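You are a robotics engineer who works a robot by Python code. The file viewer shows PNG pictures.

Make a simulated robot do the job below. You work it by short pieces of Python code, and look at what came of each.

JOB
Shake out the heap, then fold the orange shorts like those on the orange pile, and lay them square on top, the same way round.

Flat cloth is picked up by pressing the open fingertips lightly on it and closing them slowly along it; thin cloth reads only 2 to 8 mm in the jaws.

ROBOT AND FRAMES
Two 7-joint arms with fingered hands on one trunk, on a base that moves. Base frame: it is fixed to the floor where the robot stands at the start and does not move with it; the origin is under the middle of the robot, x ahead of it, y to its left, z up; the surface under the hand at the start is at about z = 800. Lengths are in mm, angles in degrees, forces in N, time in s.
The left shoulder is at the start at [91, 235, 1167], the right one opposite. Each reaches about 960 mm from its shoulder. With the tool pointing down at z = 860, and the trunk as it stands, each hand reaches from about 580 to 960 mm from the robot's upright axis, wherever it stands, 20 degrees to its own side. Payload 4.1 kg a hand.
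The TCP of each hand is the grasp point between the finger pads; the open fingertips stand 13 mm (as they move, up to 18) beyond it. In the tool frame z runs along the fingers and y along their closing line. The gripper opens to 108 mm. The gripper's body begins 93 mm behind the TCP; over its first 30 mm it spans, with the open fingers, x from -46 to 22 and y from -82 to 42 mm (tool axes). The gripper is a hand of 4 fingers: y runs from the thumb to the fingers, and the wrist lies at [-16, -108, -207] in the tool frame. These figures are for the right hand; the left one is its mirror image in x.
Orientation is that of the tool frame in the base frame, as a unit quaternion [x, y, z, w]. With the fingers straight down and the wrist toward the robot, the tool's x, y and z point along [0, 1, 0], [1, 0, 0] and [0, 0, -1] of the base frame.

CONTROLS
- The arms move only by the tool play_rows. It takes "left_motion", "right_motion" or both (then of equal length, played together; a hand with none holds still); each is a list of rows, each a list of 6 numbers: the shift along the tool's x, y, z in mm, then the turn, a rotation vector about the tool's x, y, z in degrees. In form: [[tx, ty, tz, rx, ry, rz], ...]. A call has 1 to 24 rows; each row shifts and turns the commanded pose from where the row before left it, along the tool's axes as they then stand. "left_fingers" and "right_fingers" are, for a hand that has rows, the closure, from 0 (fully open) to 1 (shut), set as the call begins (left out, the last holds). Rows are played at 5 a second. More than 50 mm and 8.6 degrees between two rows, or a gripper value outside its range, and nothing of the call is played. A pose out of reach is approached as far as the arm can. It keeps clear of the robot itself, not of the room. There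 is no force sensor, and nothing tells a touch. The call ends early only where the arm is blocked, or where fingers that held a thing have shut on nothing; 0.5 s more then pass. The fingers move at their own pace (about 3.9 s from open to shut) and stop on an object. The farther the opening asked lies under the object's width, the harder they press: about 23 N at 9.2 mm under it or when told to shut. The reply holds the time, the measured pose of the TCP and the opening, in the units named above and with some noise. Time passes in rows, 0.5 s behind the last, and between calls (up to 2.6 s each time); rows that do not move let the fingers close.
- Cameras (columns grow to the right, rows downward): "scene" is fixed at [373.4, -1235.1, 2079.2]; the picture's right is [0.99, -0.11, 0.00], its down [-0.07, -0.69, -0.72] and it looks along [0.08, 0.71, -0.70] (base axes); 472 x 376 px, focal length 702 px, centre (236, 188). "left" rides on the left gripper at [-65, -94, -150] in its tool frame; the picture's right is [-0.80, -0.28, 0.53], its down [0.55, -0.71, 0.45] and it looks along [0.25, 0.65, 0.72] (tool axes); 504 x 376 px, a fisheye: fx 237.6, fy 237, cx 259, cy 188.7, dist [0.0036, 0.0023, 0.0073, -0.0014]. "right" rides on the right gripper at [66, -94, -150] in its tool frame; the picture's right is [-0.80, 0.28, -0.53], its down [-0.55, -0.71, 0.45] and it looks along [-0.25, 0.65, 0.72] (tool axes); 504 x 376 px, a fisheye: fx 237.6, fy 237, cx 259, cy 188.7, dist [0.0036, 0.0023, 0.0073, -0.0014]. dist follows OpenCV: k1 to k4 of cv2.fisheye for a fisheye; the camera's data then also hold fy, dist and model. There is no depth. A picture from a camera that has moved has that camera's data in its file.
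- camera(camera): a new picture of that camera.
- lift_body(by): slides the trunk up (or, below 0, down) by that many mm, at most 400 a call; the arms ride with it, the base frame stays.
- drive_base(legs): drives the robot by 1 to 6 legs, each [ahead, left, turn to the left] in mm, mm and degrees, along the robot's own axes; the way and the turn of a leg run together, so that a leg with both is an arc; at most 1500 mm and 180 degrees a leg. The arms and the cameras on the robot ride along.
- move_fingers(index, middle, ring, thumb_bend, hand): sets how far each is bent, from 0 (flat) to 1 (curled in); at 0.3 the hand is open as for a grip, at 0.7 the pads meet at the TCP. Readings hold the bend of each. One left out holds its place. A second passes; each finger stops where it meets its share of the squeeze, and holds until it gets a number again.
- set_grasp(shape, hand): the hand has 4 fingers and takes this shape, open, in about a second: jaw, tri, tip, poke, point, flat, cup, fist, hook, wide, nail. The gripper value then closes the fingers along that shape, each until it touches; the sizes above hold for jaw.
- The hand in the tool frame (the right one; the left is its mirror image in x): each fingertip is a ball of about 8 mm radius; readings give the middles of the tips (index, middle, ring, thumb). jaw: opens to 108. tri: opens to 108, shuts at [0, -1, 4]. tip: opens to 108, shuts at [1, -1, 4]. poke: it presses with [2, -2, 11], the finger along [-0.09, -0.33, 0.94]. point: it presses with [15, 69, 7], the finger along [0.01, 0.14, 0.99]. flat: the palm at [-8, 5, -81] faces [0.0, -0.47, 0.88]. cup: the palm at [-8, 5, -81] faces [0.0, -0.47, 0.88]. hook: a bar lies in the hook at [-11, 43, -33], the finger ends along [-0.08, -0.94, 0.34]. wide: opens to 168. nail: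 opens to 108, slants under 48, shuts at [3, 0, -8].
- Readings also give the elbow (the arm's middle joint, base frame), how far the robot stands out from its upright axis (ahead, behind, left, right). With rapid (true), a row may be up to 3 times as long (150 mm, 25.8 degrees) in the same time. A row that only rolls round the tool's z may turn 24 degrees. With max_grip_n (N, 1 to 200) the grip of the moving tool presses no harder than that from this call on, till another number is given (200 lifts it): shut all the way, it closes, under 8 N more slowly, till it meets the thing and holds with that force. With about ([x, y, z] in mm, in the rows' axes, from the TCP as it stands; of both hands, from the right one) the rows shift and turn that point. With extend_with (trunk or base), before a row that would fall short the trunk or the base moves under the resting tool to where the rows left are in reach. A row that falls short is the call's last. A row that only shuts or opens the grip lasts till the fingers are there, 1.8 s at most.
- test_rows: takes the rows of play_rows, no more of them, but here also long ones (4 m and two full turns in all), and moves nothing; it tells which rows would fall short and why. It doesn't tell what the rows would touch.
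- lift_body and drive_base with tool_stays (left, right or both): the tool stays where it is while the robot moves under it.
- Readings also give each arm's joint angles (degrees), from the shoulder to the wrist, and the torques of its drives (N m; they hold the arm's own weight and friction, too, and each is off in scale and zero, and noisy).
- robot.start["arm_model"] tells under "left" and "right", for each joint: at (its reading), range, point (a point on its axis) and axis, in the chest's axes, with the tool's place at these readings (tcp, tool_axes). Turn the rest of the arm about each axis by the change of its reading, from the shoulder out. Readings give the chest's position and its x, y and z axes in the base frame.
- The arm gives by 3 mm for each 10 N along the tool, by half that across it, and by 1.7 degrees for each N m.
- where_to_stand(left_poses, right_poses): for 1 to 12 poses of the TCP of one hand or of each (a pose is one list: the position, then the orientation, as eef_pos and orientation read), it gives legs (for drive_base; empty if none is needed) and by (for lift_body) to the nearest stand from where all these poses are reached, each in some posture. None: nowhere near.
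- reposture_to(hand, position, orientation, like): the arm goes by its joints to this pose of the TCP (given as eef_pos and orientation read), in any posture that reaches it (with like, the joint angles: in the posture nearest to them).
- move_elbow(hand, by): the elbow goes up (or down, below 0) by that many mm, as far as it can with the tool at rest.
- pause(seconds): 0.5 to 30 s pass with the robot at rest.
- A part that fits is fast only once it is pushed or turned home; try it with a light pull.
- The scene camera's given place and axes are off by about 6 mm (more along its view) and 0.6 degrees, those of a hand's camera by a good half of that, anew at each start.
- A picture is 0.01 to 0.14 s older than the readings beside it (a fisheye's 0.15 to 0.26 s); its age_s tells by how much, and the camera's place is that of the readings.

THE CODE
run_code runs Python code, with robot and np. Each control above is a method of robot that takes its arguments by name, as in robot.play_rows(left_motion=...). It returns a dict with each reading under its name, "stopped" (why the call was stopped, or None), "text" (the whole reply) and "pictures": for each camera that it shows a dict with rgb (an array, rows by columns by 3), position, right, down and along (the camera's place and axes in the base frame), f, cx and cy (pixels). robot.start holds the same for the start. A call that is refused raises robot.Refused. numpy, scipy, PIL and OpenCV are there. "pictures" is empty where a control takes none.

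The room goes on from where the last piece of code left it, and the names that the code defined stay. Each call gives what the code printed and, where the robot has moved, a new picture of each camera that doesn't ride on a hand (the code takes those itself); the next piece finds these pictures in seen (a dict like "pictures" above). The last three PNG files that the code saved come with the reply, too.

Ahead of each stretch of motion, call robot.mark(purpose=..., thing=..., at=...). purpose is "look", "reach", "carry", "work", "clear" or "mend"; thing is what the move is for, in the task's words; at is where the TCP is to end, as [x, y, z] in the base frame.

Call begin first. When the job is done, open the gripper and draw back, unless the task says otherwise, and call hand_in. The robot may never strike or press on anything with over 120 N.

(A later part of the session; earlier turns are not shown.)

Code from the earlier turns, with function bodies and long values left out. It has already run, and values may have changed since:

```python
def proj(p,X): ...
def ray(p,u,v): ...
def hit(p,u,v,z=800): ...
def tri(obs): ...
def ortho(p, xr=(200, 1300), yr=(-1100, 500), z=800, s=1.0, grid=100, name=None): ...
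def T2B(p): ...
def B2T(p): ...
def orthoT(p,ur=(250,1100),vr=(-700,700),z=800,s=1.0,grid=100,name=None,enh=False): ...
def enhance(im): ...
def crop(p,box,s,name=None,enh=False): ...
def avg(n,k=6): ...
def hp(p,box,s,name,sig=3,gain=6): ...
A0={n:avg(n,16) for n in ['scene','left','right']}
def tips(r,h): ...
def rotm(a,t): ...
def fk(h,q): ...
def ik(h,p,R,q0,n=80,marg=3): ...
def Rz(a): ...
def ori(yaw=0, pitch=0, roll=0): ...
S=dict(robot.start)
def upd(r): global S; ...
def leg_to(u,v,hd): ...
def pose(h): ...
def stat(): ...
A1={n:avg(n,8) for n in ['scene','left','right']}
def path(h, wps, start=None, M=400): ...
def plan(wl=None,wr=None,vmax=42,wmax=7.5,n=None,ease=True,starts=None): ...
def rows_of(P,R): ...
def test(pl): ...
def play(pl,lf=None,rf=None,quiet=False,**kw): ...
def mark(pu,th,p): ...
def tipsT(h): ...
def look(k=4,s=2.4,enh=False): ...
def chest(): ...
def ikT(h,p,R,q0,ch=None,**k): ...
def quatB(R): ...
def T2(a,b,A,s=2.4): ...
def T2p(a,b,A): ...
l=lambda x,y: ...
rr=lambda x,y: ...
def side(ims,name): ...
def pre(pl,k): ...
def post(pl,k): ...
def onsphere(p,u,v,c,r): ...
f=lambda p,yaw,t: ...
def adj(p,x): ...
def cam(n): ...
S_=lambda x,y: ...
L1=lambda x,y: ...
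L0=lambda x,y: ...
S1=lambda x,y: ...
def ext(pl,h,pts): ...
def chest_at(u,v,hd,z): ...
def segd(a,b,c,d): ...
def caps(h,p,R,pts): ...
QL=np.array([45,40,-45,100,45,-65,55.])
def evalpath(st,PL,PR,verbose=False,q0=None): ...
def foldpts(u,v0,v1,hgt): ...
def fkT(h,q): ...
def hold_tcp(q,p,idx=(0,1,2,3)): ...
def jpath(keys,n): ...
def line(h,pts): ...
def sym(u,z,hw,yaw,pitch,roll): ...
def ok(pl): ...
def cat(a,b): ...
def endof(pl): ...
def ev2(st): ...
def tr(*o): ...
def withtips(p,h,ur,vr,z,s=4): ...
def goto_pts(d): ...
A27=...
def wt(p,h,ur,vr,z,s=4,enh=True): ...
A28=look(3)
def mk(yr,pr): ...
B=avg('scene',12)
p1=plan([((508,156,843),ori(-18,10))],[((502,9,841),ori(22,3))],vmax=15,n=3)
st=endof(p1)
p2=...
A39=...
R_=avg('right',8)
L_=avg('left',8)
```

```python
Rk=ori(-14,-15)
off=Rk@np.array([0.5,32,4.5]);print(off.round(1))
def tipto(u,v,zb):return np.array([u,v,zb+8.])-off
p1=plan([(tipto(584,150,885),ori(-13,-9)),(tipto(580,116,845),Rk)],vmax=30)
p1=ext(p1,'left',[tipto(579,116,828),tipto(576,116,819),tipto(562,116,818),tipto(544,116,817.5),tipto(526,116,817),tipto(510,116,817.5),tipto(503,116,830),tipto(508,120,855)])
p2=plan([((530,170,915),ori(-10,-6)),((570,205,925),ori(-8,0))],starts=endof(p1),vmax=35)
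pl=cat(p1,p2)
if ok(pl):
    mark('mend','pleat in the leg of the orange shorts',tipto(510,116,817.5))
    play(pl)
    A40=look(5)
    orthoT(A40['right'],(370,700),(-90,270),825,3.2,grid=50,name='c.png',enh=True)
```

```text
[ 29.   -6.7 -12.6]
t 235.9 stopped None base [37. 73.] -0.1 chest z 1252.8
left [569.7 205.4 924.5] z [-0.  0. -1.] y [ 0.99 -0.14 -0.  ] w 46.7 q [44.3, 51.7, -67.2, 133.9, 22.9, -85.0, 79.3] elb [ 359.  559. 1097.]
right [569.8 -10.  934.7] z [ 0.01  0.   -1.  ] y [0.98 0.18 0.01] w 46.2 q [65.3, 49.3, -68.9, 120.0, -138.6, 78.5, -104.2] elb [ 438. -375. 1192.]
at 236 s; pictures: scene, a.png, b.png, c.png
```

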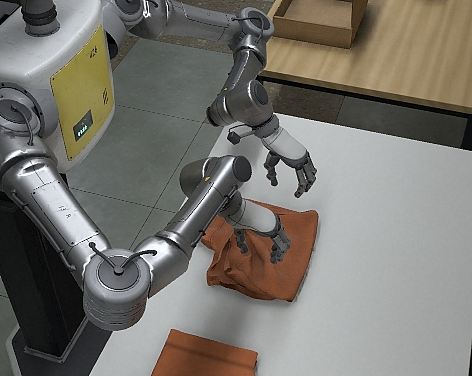

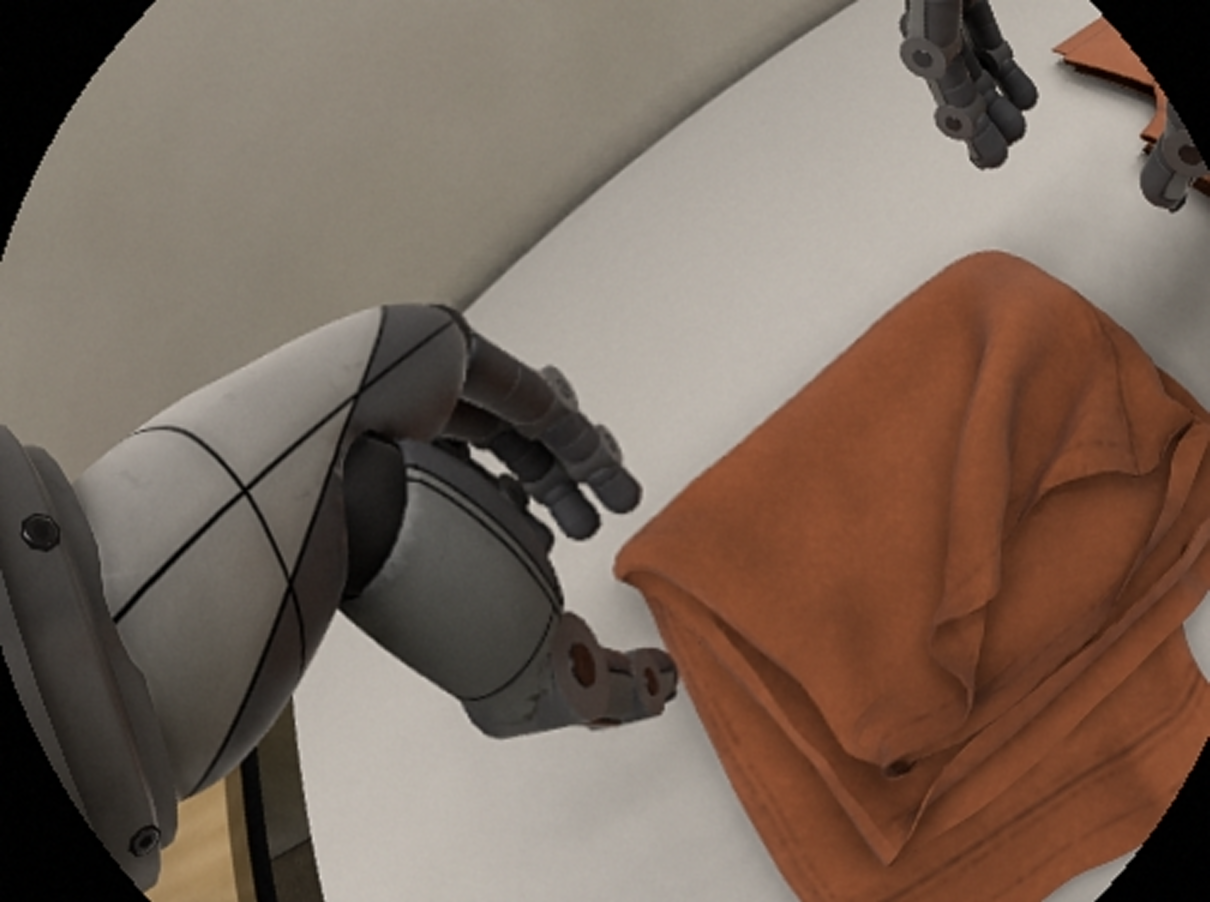

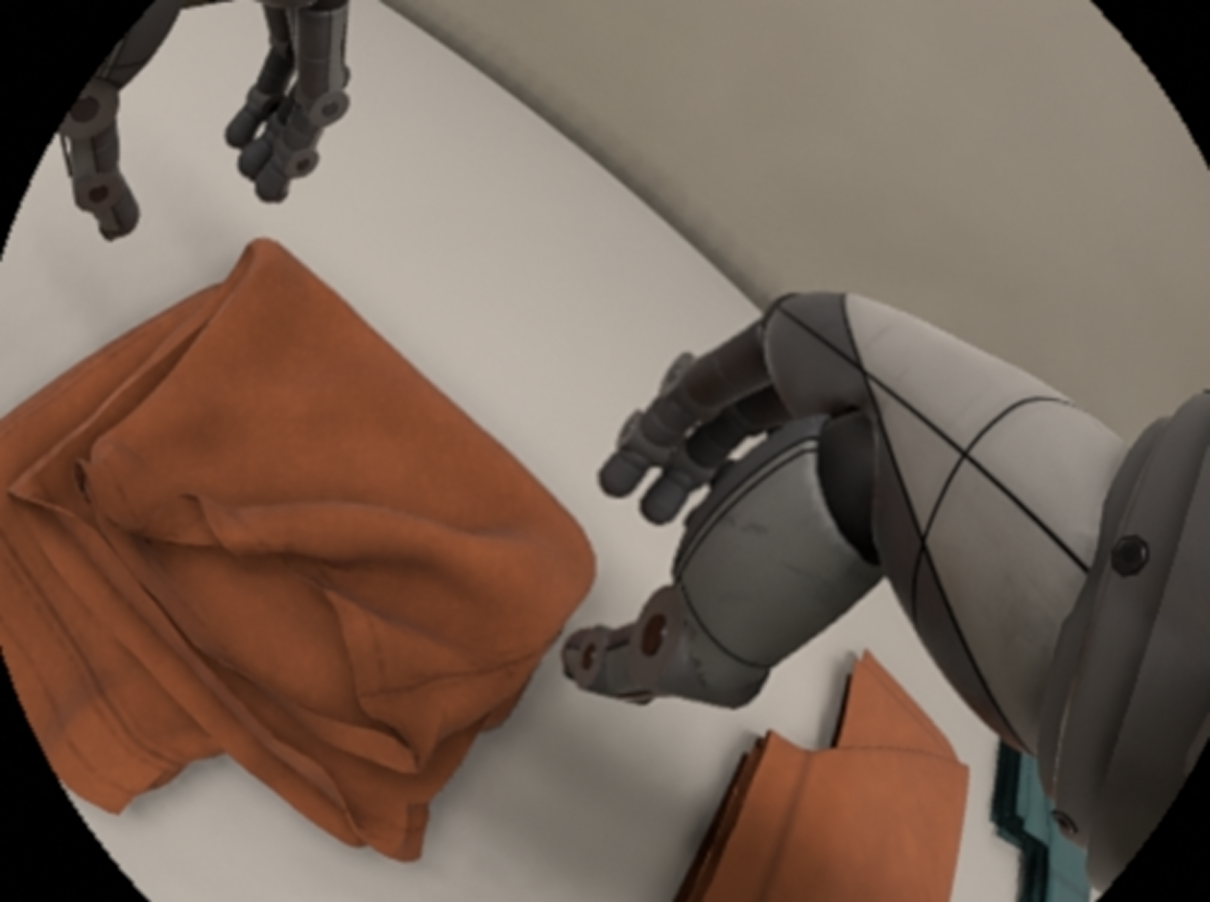

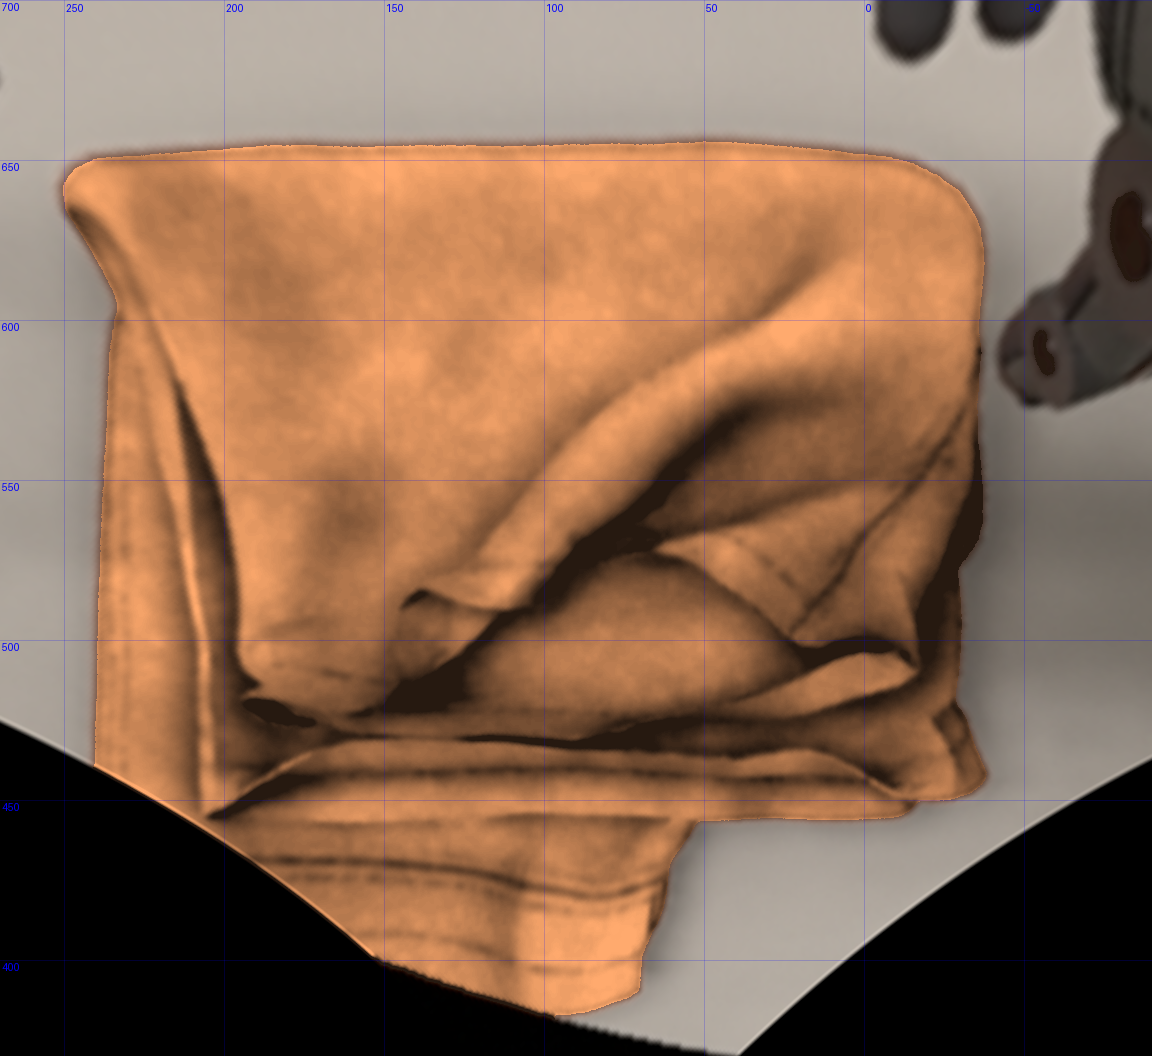

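```python
Rk=ori(16,-15)
off=Rk@np.array([-0.5,32,4.5])
p1=plan(None,[(tipto(582,25,890),ori(14,-9)),(tipto(562,46,848),Rk)],vmax=30)
p1=ext(p1,'right',[tipto(560,46,828),tipto(557,45,818),tipto(544,41,817),tipto(529,36,816.5),tipto(514,31,816.5),tipto(508,29,830),tipto(514,28,856)])
p2=plan(None,[((535,10,912),ori(12,-6)),((580,0,922),ori(8,0))],starts=endof(p1),vmax=35)
pl=cat(p1,p2)
if ok(pl):
    mark('mend','pleat in the leg of the orange shorts',tipto(514,31,816.5))
    play(pl)
    A41=look(5)
    orthoT(A41['right'],(370,700),(-90,270),825,3.2,grid=50,name='c.png',enh=True)
```

```text
t 239.8 stopped None base [37. 73.] -0.1 chest z 1252.8
left [569.7 205.4 924.8] z [-0. -0. -1.] y [ 0.99 -0.14 -0.  ] w 46.7 q [44.3, 51.7, -67.2, 134.0, 22.9, -85.0, 79.3] elb [ 359.  559. 1097.]
right [ 5.800e+02 -4.000e-01  9.223e+02] z [-0. -0. -1.] y [ 0.99  0.14 -0.01] w 46.2 q [65.8, 46.5, -70.2, 116.7, -139.6, 79.5, -102.2] elb [ 446. -359. 1186.]
at 240 s; pictures: scene, a.png, b.png, c.png
```

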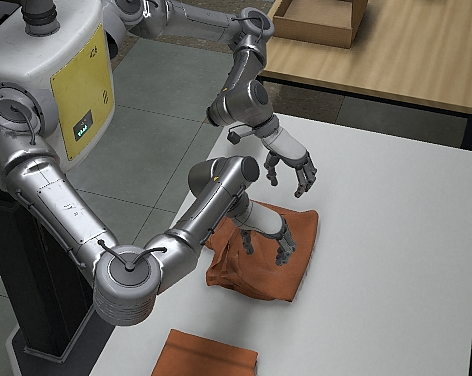

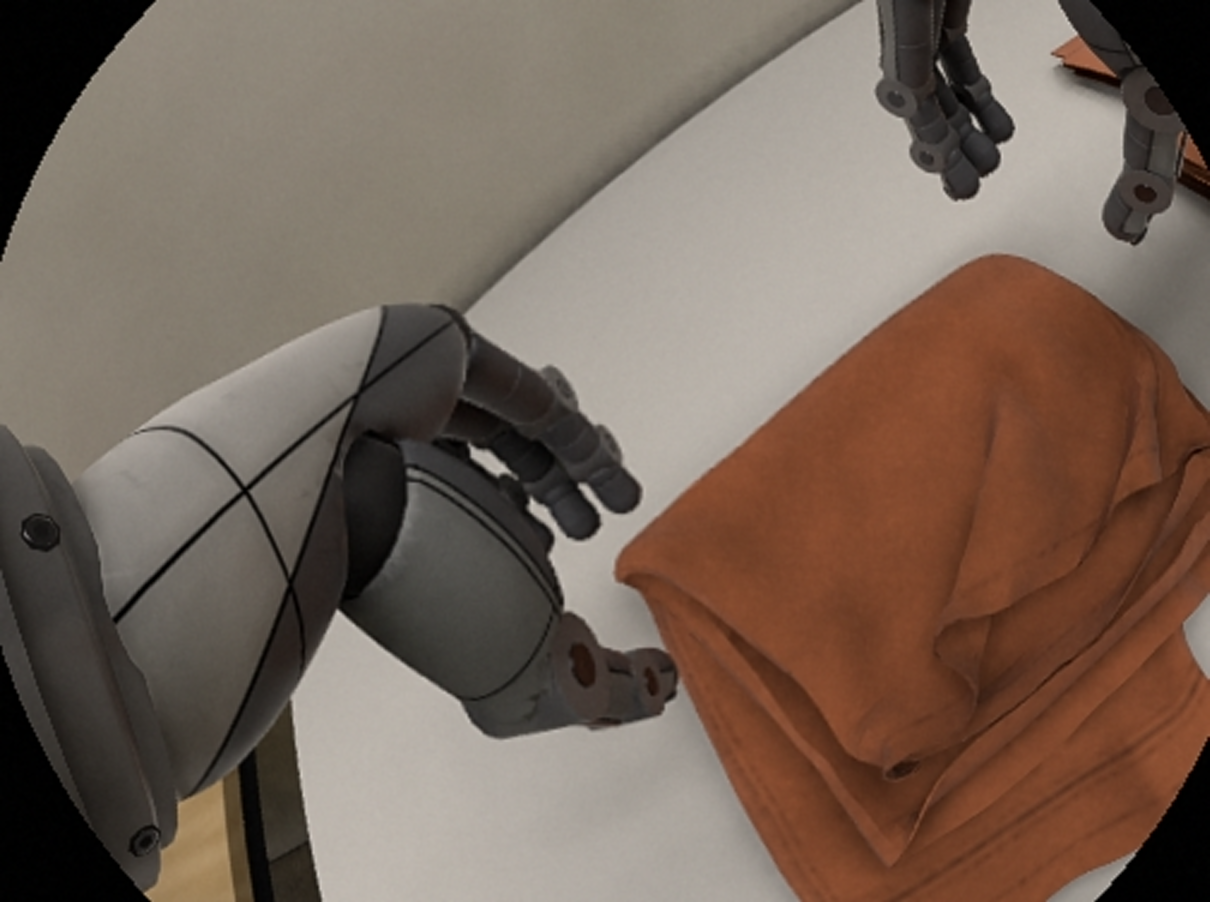

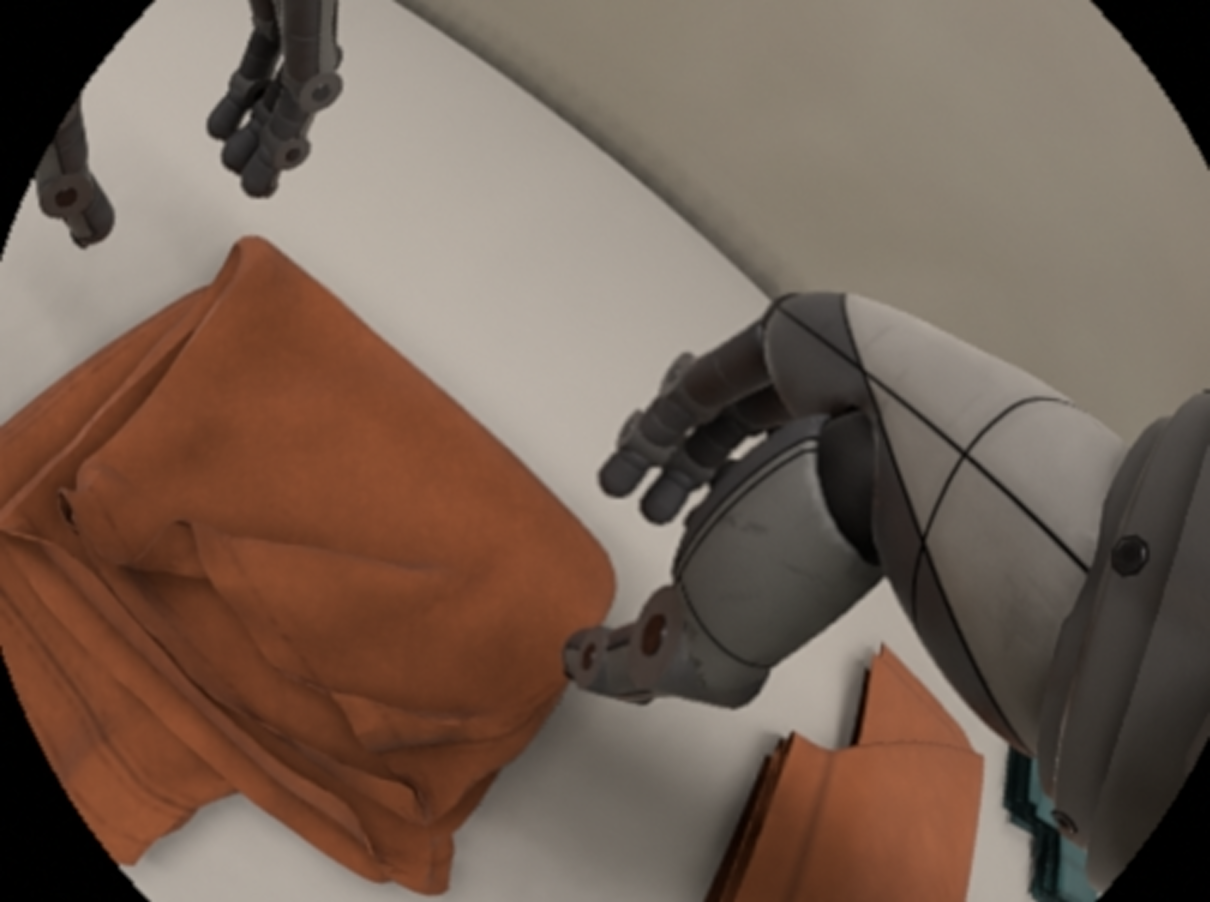

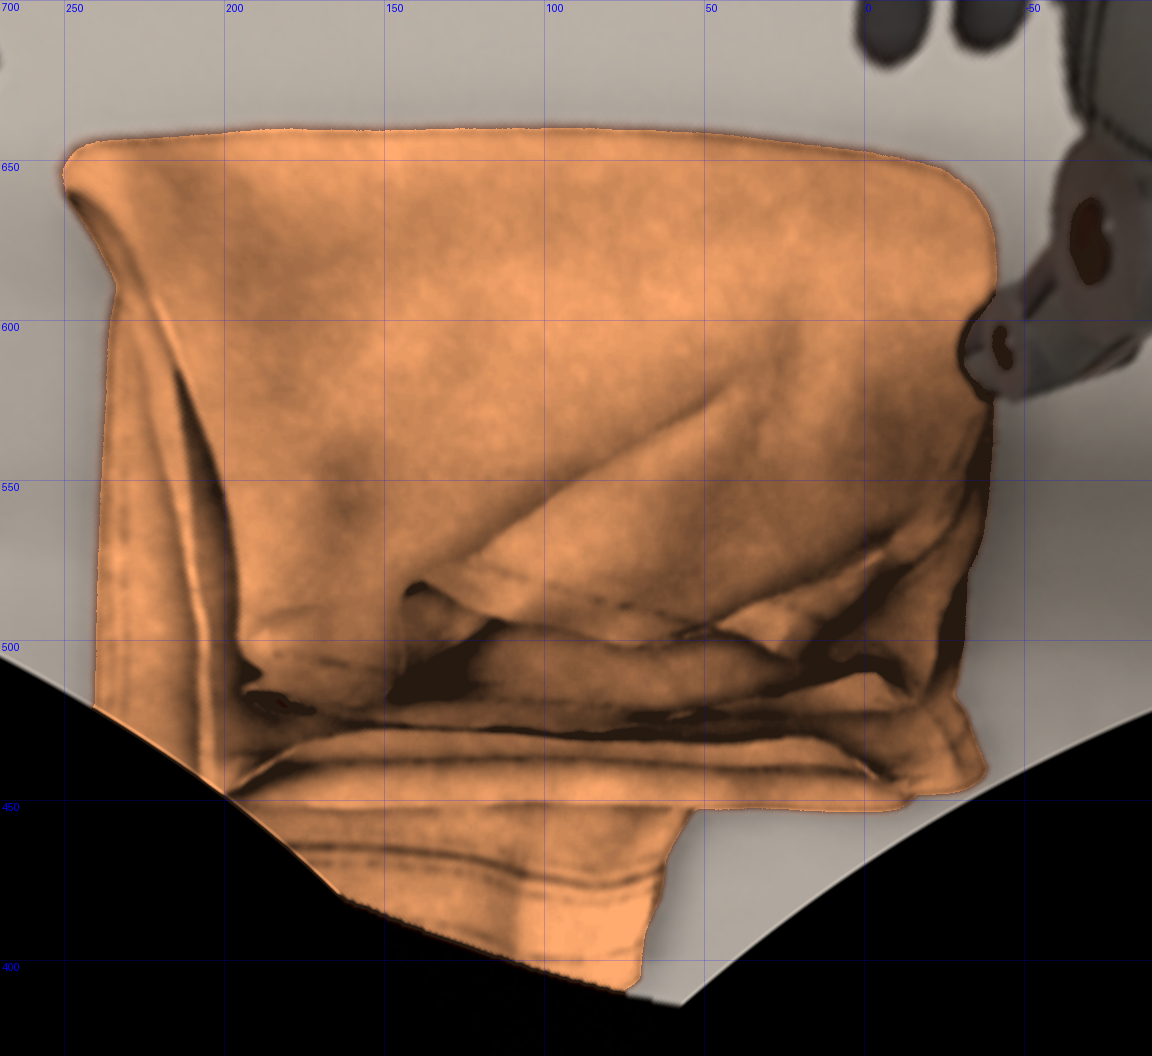

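```python
qn={h:np.array(S[h+'_joint angles']) for h in('left','right')}
def layposes(yl,yr,pit=0):
    pts=[(-165,1075),(-250,1020),(-340,940),(-415,852),(-440,900)]
    return [((472,v,z),ori(yl,pit)) for v,z in pts],[((664,v,z),ori(yr,pit)) for v,z in pts]
def evq(st,PL,PR):
    ch=chest_at(*st);q=dict(qn);m4=999;mg=999;worst=0
    lim=np.array(robot.start['arm_model']['right']['range'])
    for a,b in zip(PL,PR):
        for h,w in(('left',a),('right',b)):
            q[h],e,pts=ikT(h,w[0],w[1],q[h],ch,n=60);m4=min(m4,q[h][3]);worst=max(worst,e)
            mg=min(mg,np.min(np.minimum(q[h]-lim[:,0],lim[:,1]-q[h])))
    return round(m4),round(mg)
import time;t0=time.time()
PL,PR=layposes(78,88)
for u in(0,60):
  for v in(-560,-660,-760):
    for hd in(30,45,60):
        st=(u,v,hd,1252);print(st,evalpath(st,PL,PR,False,qn),evq(st,PL,PR))
print(time.time()-t0)
```

```text
(0, -560, 30, 1252) (np.float64(186.0), 35) (48, 3)
(0, -560, 45, 1252) (np.float64(173.7), 35) (68, 3)
(0, -560, 60, 1252) (np.float64(195.9), 35) (75, 3)
(0, -660, 30, 1252) (np.float64(205.2), 35) (12, 3)
(0, -660, 45, 1252) (np.float64(144.9), 35) (45, 3)
(0, -660, 60, 1252) (np.float64(141.2), 35) (65, 3)
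(0, -760, 30, 1252) (np.float64(257.6), 35) (10, 3)
(0, -760, 45, 1252) (np.float64(200.6), 35) (9, 3)
(0, -760, 60, 1252) (np.float64(136.3), 35) (38, 3)
(60, -560, 30, 1252) (np.float64(128.4), 35) (63, 3)
(60, -560, 45, 1252) (np.float64(76.4), 35) (80, 3)
(60, -560, 60, 1252) (np.float64(114.9), 35) (90, 3)
(60, -660, 30, 1252) (np.float64(138.6), 35) (34, 3)
(60, -660, 45, 1252) (np.float64(82.1), 35) (60, 3)
(60, -660, 60, 1252) (np.float64(52.7), 35) (76, 3)
(60, -760, 30, 1252) (np.float64(265.9), 35) (14, 3)
(60, -760, 45, 1252) (np.float64(140.7), 35) (26, 3)
(60, -760, 60, 1252) (np.float64(83.2), 35) (53, 3)
6.074439287185669
at 240 s; pictures: none, as the robot has not moved
```

```python
for st in[(60,-660,50,1252)]:
    print(st,evalpath(st,PL,PR,True,qn))
    print(st,evalpath(st,PL,PR,True,{'left':QL,'right':QL}))
    print(st,evalpath(st,PL[::-1],PR[::-1],True,qn))
```

```text
left [ 472 -165 1075] [ 106.   33. -100.  109.   70.  -84.  128.] 0.0
right [ 664 -165 1075] [  76.   49.  -63.   66.  -90.   57. -169.] 69.8
left [ 472 -250 1020] [ 103.   24. -100.  113.   68.  -88.  140.] 0.1
right [ 664 -250 1020] [  69.   61.  -67.   82.  -90.   49. -169.] 55.1
left [ 472 -340  940] [  94.   12. -100.  111.   63.  -95.  150.] 0.2
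right [ 664 -340  940] [  64.   71.  -78.   93.  -90.   34. -169.] 54.5
left [ 472 -415  852] [  82.   -1. -102.  102.   55. -101.  154.] 0.4
right [ 664 -415  852] [  94.   64. -134.   97. -133.   -1. -122.] 0.7
left [ 472 -440  900] [  91.   -2. -100.  106.   64. -100.  158.] 0.5
right [ 664 -440  900] [ 104.   68. -142.  104. -139.   -2. -115.] 1.2
(60, -660, 50, 1252) (np.float64(69.8), 35)
left [ 472 -165 1075] [ 105.   33. -100.  109.   70.  -84.  128.] 0.0
right [ 664 -165 1075] [ 69.  47. -54.  90.  71. -65.  16.] 0.0
left [ 472 -250 1020] [ 103.   24. -100.  113.   68.  -88.  140.] 0.1
right [ 664 -250 1020] [ 59.  58. -55. 105.  68. -59.  21.] 0.0
left [ 472 -340  940] [  94.   12. -100.  111.   63.  -95.  150.] 0.2
right [ 664 -340  940] [ 44.  66. -54. 114.  61. -50.  21.] 0.0
left [ 472 -415  852] [  82.   -1. -102.  102.   55. -101.  154.] 0.4
right [ 664 -415  852] [ 30.  70. -55. 116.  53. -40.  20.] 0.0
left [ 472 -440  900] [  91.   -2. -100.  106.   64. -100.  158.] 0.5
right [ 664 -440  900] [ 30.  77. -52. 122.  58. -40.  20.] 0.0
(60, -660, 50, 1252) (np.float64(0.5), 35)
left [ 472 -440  900] [  91.   -2. -100.  106.   64. -100.  158.] 0.5
right [ 664 -440  900] [ 104.   68. -142.  104. -139.   -2. -115.] 1.2
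left [ 472 -415  852] [  82.   -1. -102.  102.   55. -101.  154.] 0.4
right [ 664 -415  852] [  94.   64. -134.   97. -133.   -1. -122.] 0.7
left [ 472 -340  940] [  94.   12. -100.  111.   63.  -96.  150.] 0.2
right [ 664 -340  940] [ 112.   52. -144.   98. -150.   -4.  -88.] 9.9
left [ 472 -250 1020] [ 103.   24. -100.  113.   68.  -89.  140.] 0.1
right [ 664 -250 1020] [ 122.   41. -144.   90. -161.  -11.  -61.] 60.3
left [ 472 -165 1075] [ 106.   33. -100.  109.   71.  -84.  128.] 0.0
right [ 664 -165 1075] [ 123.   31. -144.   74. -161.  -23.  -49.] 92.3
(60, -660, 50, 1252) (np.float64(92.3), 35)
at 240 s; pictures: none, as the robot has not moved
```

```python
for yl,yr in[(75,55),(75,68)]:
  PL,PR=layposes(yl,yr)
  for u in(40,90):
    for v in(-600,-700):
      for hd in(50,62,74):
        st=(u,v,hd,1252);print(yr,st,evalpath(st,PL,PR,False,qn),evq(st,PL,PR))
side([orthoT(p,(-500,500),(-1300,0),0,0.5,grid=200) for p in(A27['left'],A28['left'])],'a.png')
side([orthoT(p,(-500,500),(-1300,0),0,0.5,grid=200) for p in(A0['right'],A1['right'])],'b.png')
```

```text
55 (40, -600, 50, 1252) (np.float64(0.4), 38) (83, 13)
55 (40, -600, 62, 1252) (np.float64(18.0), 38) (87, 3)
55 (40, -600, 74, 1252) (np.float64(157.7), 38) (81, 3)
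55 (40, -700, 50, 1252) (np.float64(0.3), 38) (61, 18)
55 (40, -700, 62, 1252) (np.float64(0.2), 38) (75, 13)
55 (40, -700, 74, 1252) (np.float64(28.4), 38) (74, 3)
55 (90, -600, 50, 1252) (np.float64(0.7), 38) (90, 8)
55 (90, -600, 62, 1252) (np.float64(0.5), 38) (99, 6)
55 (90, -600, 74, 1252) (np.float64(93.7), 38) (91, 3)
55 (90, -700, 50, 1252) (np.float64(0.4), 38) (69, 14)
55 (90, -700, 62, 1252) (np.float64(0.2), 38) (82, 18)
55 (90, -700, 74, 1252) (np.float64(0.3), 38) (87, 7)
68 (40, -600, 50, 1252) (np.float64(0.5), 28) (81, 13)
68 (40, -600, 62, 1252) (np.float64(18.0), 28) (87, 3)
68 (40, -600, 74, 1252) (np.float64(157.7), 28) (81, 3)
68 (40, -700, 50, 1252) (np.float64(0.9), 28) (59, 9)
68 (40, -700, 62, 1252) (np.float64(0.5), 28) (73, 13)
68 (40, -700, 74, 1252) (np.float64(28.4), 28) (74, 3)
68 (90, -600, 50, 1252) (np.float64(0.7), 28) (88, 8)
68 (90, -600, 62, 1252) (np.float64(0.5), 28) (99, 6)
68 (90, -600, 74, 1252) (np.float64(93.7), 28) (91, 3)
68 (90, -700, 50, 1252) (np.float64(0.4), 28) (68, 14)
68 (90, -700, 62, 1252) (np.float64(0.2), 28) (80, 18)
68 (90, -700, 74, 1252) (np.float64(0.3), 28) (87, 7)
at 240 s; pictures: a.png, b.png
```

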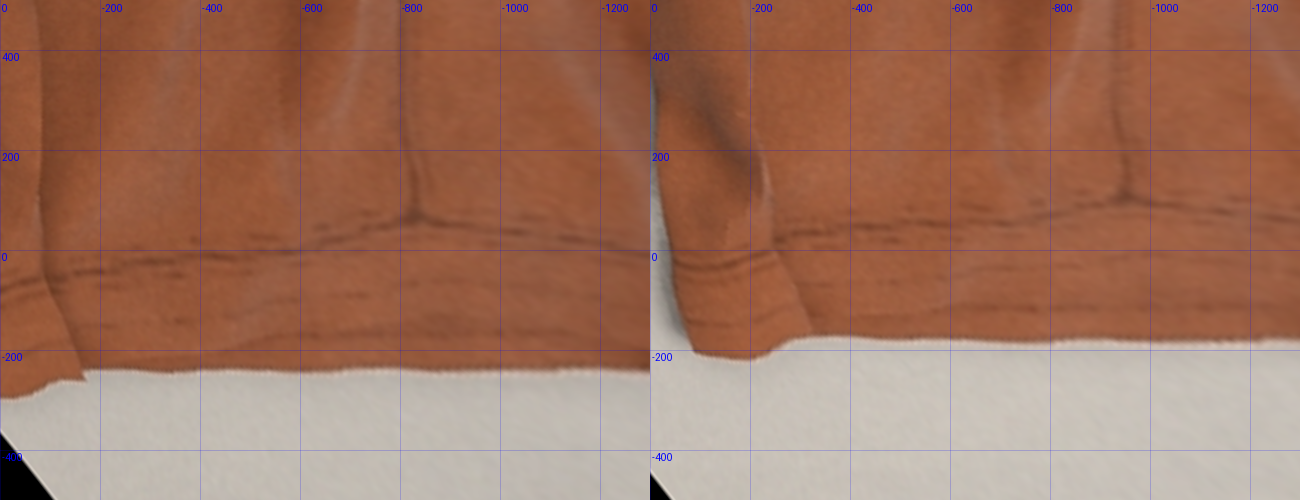

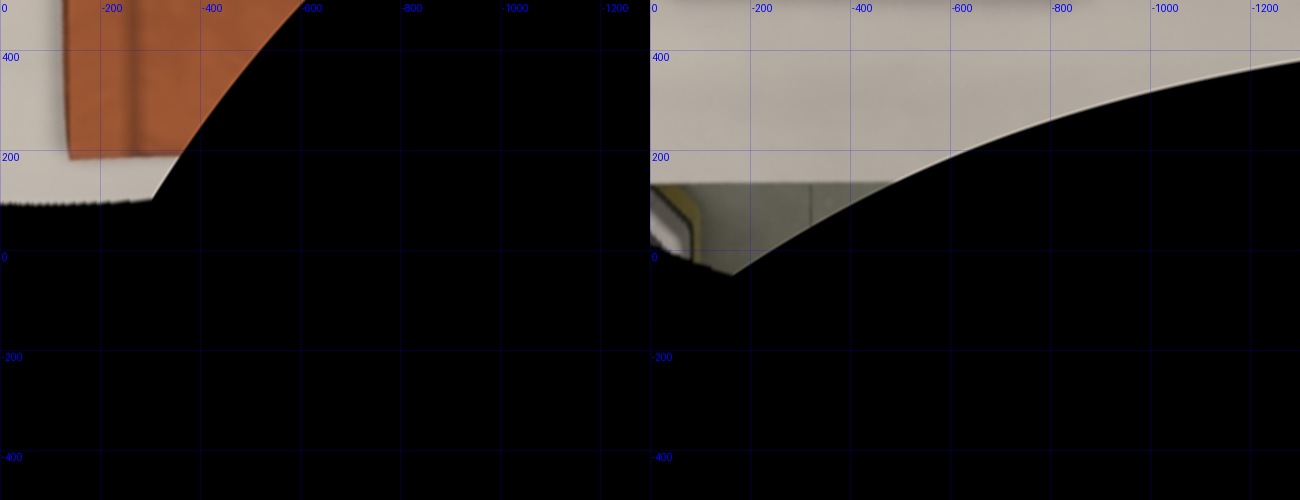

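```python
U,V=np.meshgrid(np.arange(-250,330,50),np.arange(-1050,-300,50));G=np.stack([U,V,0*U],-1).reshape(-1,3).astype(float)
sc=[]
for i in range(0,42):
    A=globals().get('A%d'%i)
    if not isinstance(A,dict):continue
    for h in('left','right'):
        if h not in A:continue
        p=A[h];c=B2T(p['position']);uv=proj(p,T2B(G))
        k=(c[2]-800)/(c[2]-0);X=c+(G-c)*k
        vis=(np.hypot(uv[:,0]-259,uv[:,1]-188)<255)&(uv[:,1]>0)&(uv[:,1]<376)&((X[:,0]<323)|(c[2]<800))&(((T2B(G)-p['position'])@p['along'])>0)
        sc.append((round(vis.mean(),2),i,h))
sc.sort(reverse=True);print(sc[:8])
for (s_,i,h),n in zip(sc[:3],'abc'):crop(globals()['A%d'%i][h],(0,0,504,376),2,n+'.png')
```

```text
[(np.float64(1.0), 20, 'left'), (np.float64(0.75), 14, 'left'), (np.float64(0.27), 9, 'left'), (np.float64(0.08), 2, 'left'), (np.float64(0.06), 17, 'left'), (np.float64(0.04), 8, 'left'), (np.float64(0.03), 16, 'left'), (np.float64(0.03), 1, 'right')]
at 240 s; pictures: a.png, b.png, c.png
```

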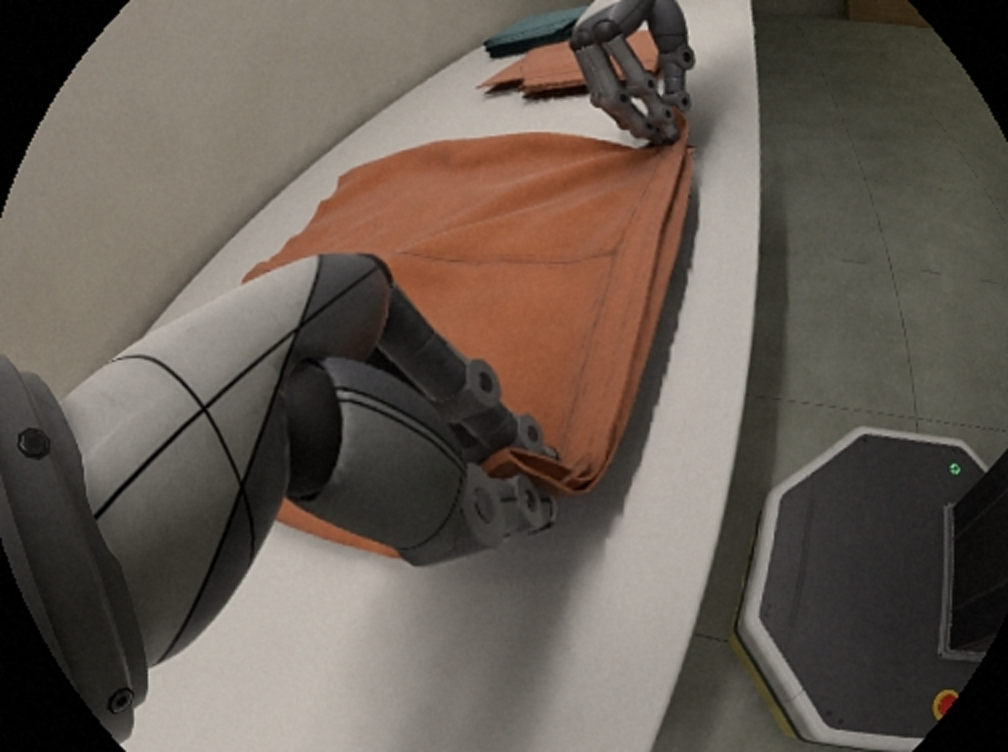

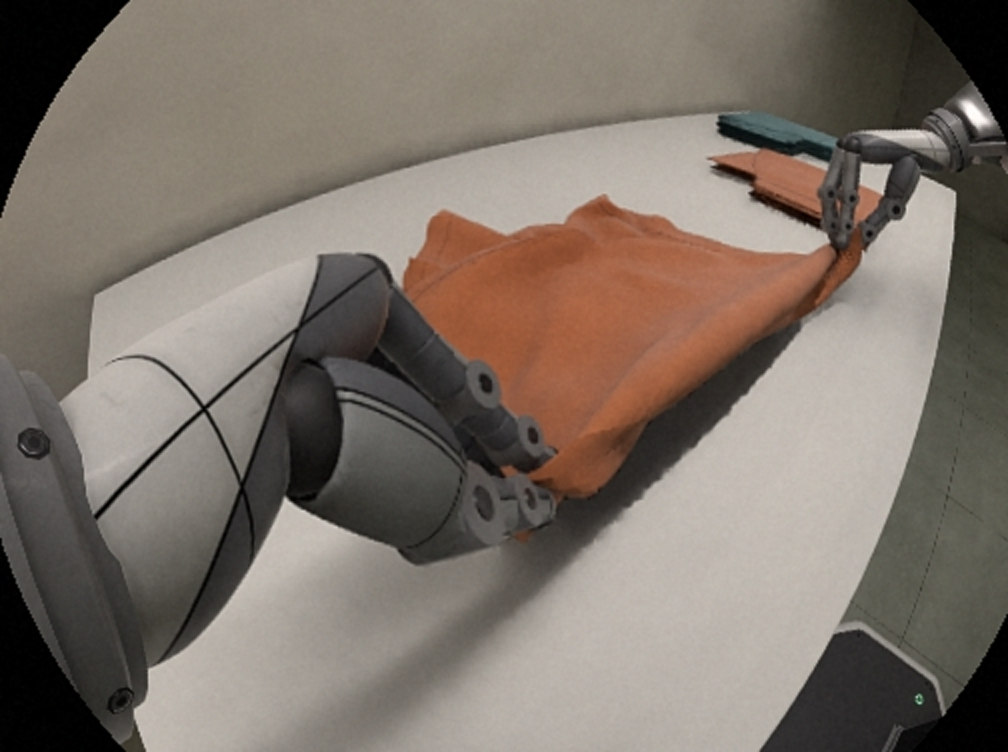

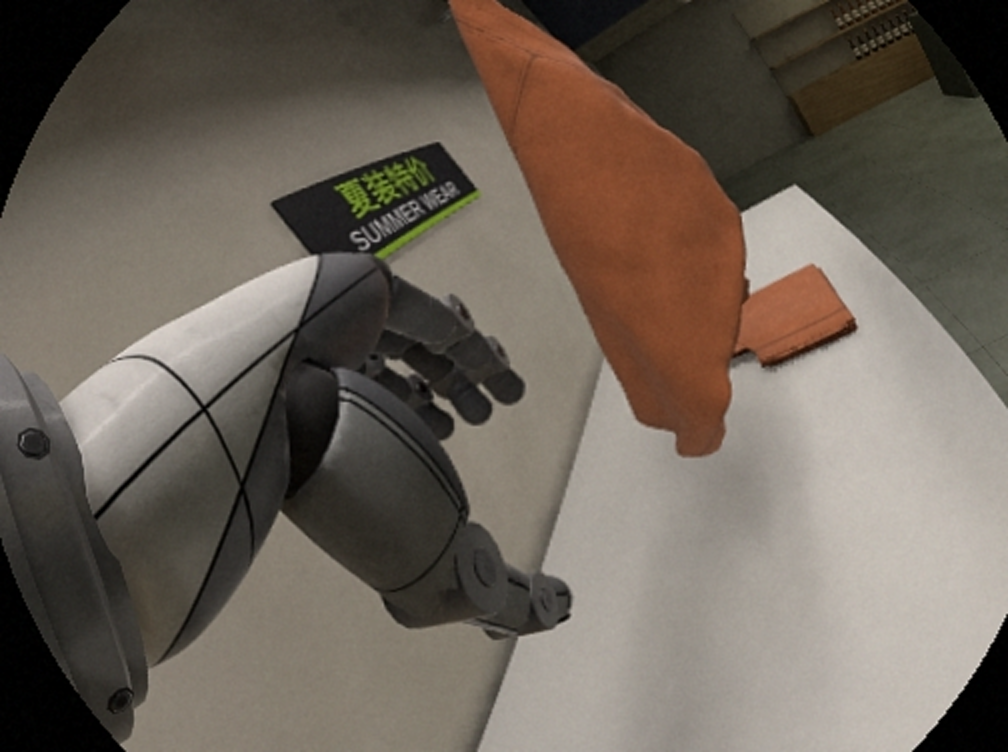

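```python
RL,RR=ori(-10,-4),ori(-4,-4)
p1=plan([((615,200,905),ori(-9,-2)),((634,197,868),RL)],[((612,3,905),ori(2,-2)),((630,6,868),RR)],vmax=35)
full=ext(ext(p1,'left',[(634,197,817)]),'right',[(630,6,817)])
if ok(full):
    mark('reach','folded orange shorts',(634,197,868))
    play(p1,lf=0.47,rf=0.47)
    A42=look(4)
    side([wt(A42['left'],'left',(560,700),(130,270),822,4,False),wt(A42['right'],'right',(560,700),(-65,75),822,4,False)],'d.png')
```

```text
t 241.2 stopped None base [37. 73.] -0.1 chest z 1253.1
left [634.2 196.5 868.1] z [-0.06  0.01 -1.  ] y [ 0.98 -0.17 -0.07] w 56.2 q [46.8, 46.5, -68.7, 116.6, 27.6, -74.3, 71.8] elb [ 382.  530. 1088.]
right [629.2   6.5 867.7] z [-0.06  0.01 -1.  ] y [ 1.   -0.07 -0.06] w 56.2 q [63.0, 39.2, -70.1, 101.2, -141.1, 79.4, -99.3] elb [ 455. -323. 1149.]
at 241 s; pictures: scene, b.png, c.png, d.png
```

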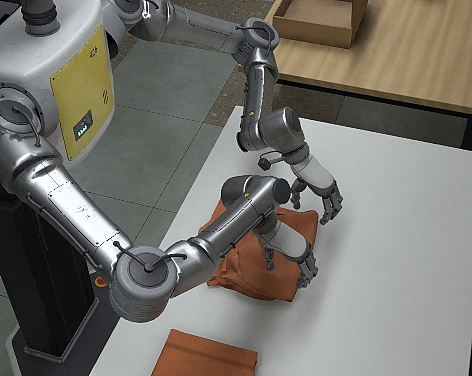

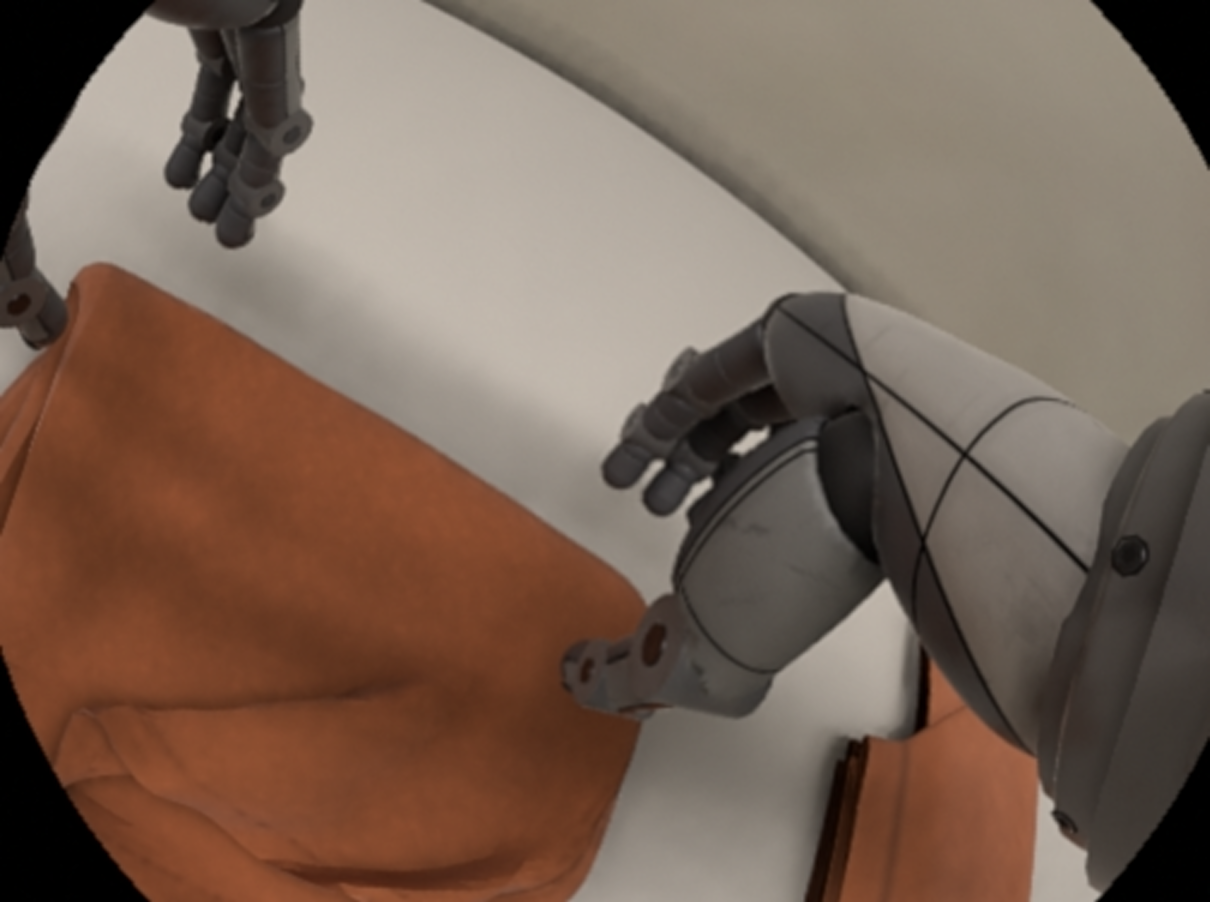

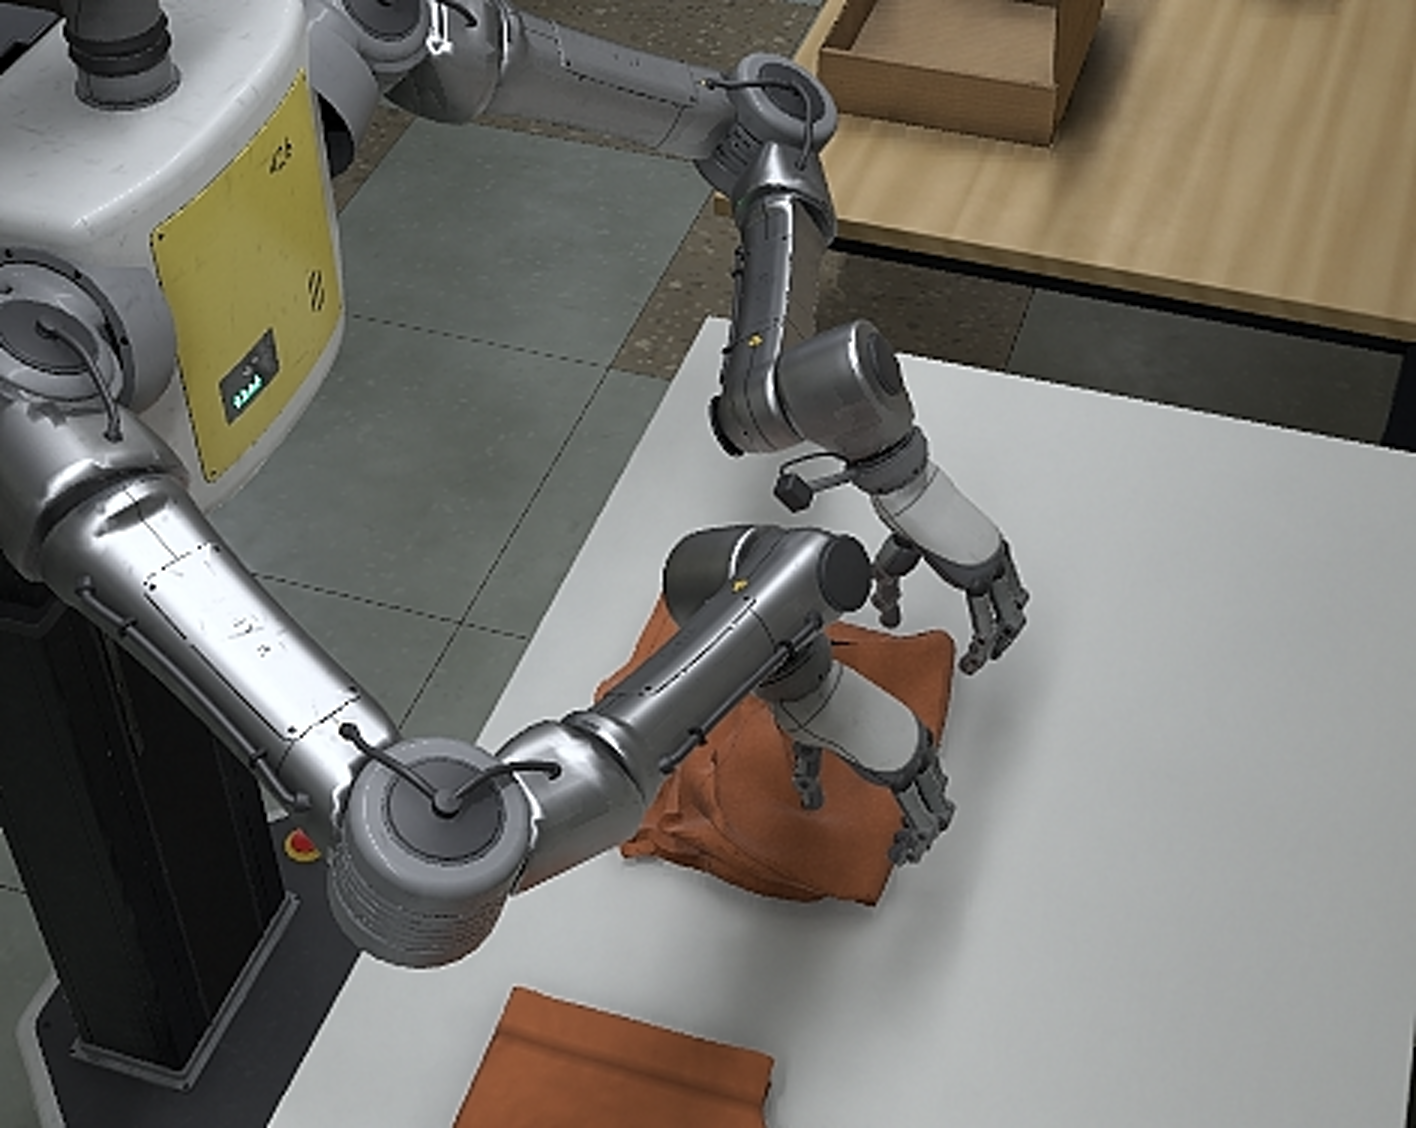

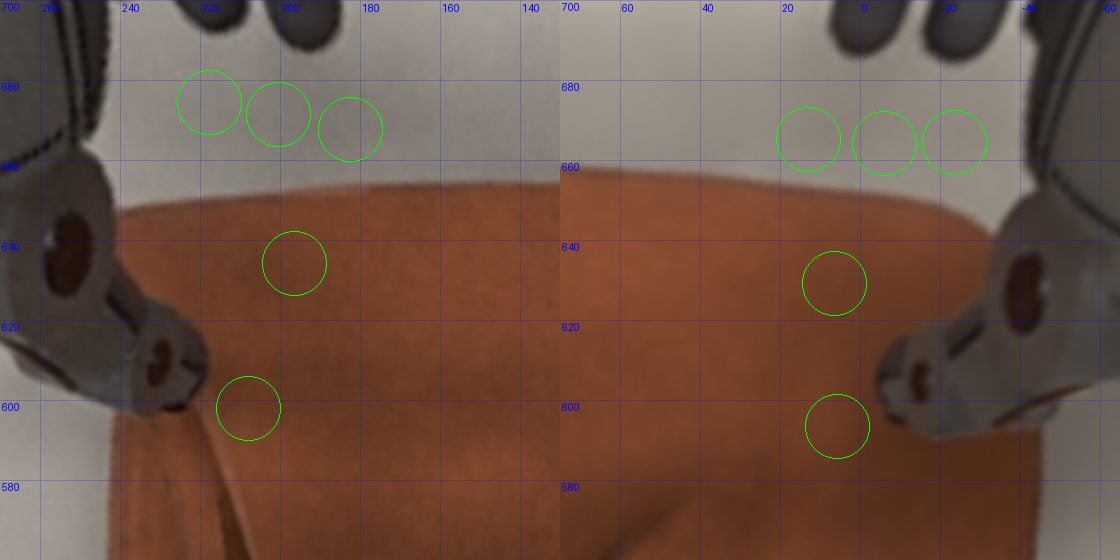

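```python
mark('reach','folded orange shorts',(634,193,817))
pl=goto_pts({'left':([(635,194,848),(635,193,832),(635,193,822),(634,193,816.5)],RL),'right':([(633,5,848),(634,4,832),(634,4,822),(633,4,816.5)],RR)})
play(pl)
z=[[0]*6]*2
r=upd(robot.play_rows(left_motion=z,right_motion=z,left_fingers=1,right_fingers=1));stat()
print({k:S[k] for k in S if 'bend' in k})
A43=look(3)
```

```text
t 242.5 stopped None base [37. 73.] -0.1 chest z 1252.4
left [633.8 193.1 817.1] z [-0.08  0.01 -1.  ] y [ 0.98 -0.17 -0.08] w 56.7 q [43.9, 43.8, -71.2, 110.9, 23.5, -69.7, 72.0] elb [ 373.  520. 1063.]
right [633.4   4.5 816.8] z [-0.08  0.   -1.  ] y [ 0.99 -0.07 -0.08] w 56.2 q [60.0, 37.0, -72.5, 96.0, -144.3, 74.8, -99.7] elb [ 449. -315. 1124.]
t 245.8 stopped None base [37. 73.] -0.1 chest z 1252.4
left [633.9 192.6 818.1] z [-0.07  0.01 -1.  ] y [ 0.98 -0.17 -0.07] w 1.9 q [43.9, 43.8, -71.2, 110.8, 23.6, -69.6, 72.0] elb [ 374.  519. 1063.]
right [634.    4.4 819.8] z [-0.07  0.01 -1.  ] y [ 0.99 -0.07 -0.07] w 0.0 q [60.2, 37.1, -72.4, 96.0, -144.0, 74.8, -99.8] elb [ 450. -316. 1126.]
{'left_bend': [0.7, 0.7, 0.71, 0.64], 'right_bend': [0.71, 0.71, 0.71, 0.63]}
at 246 s; pictures: scene, a.png, b.png, c.png
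```

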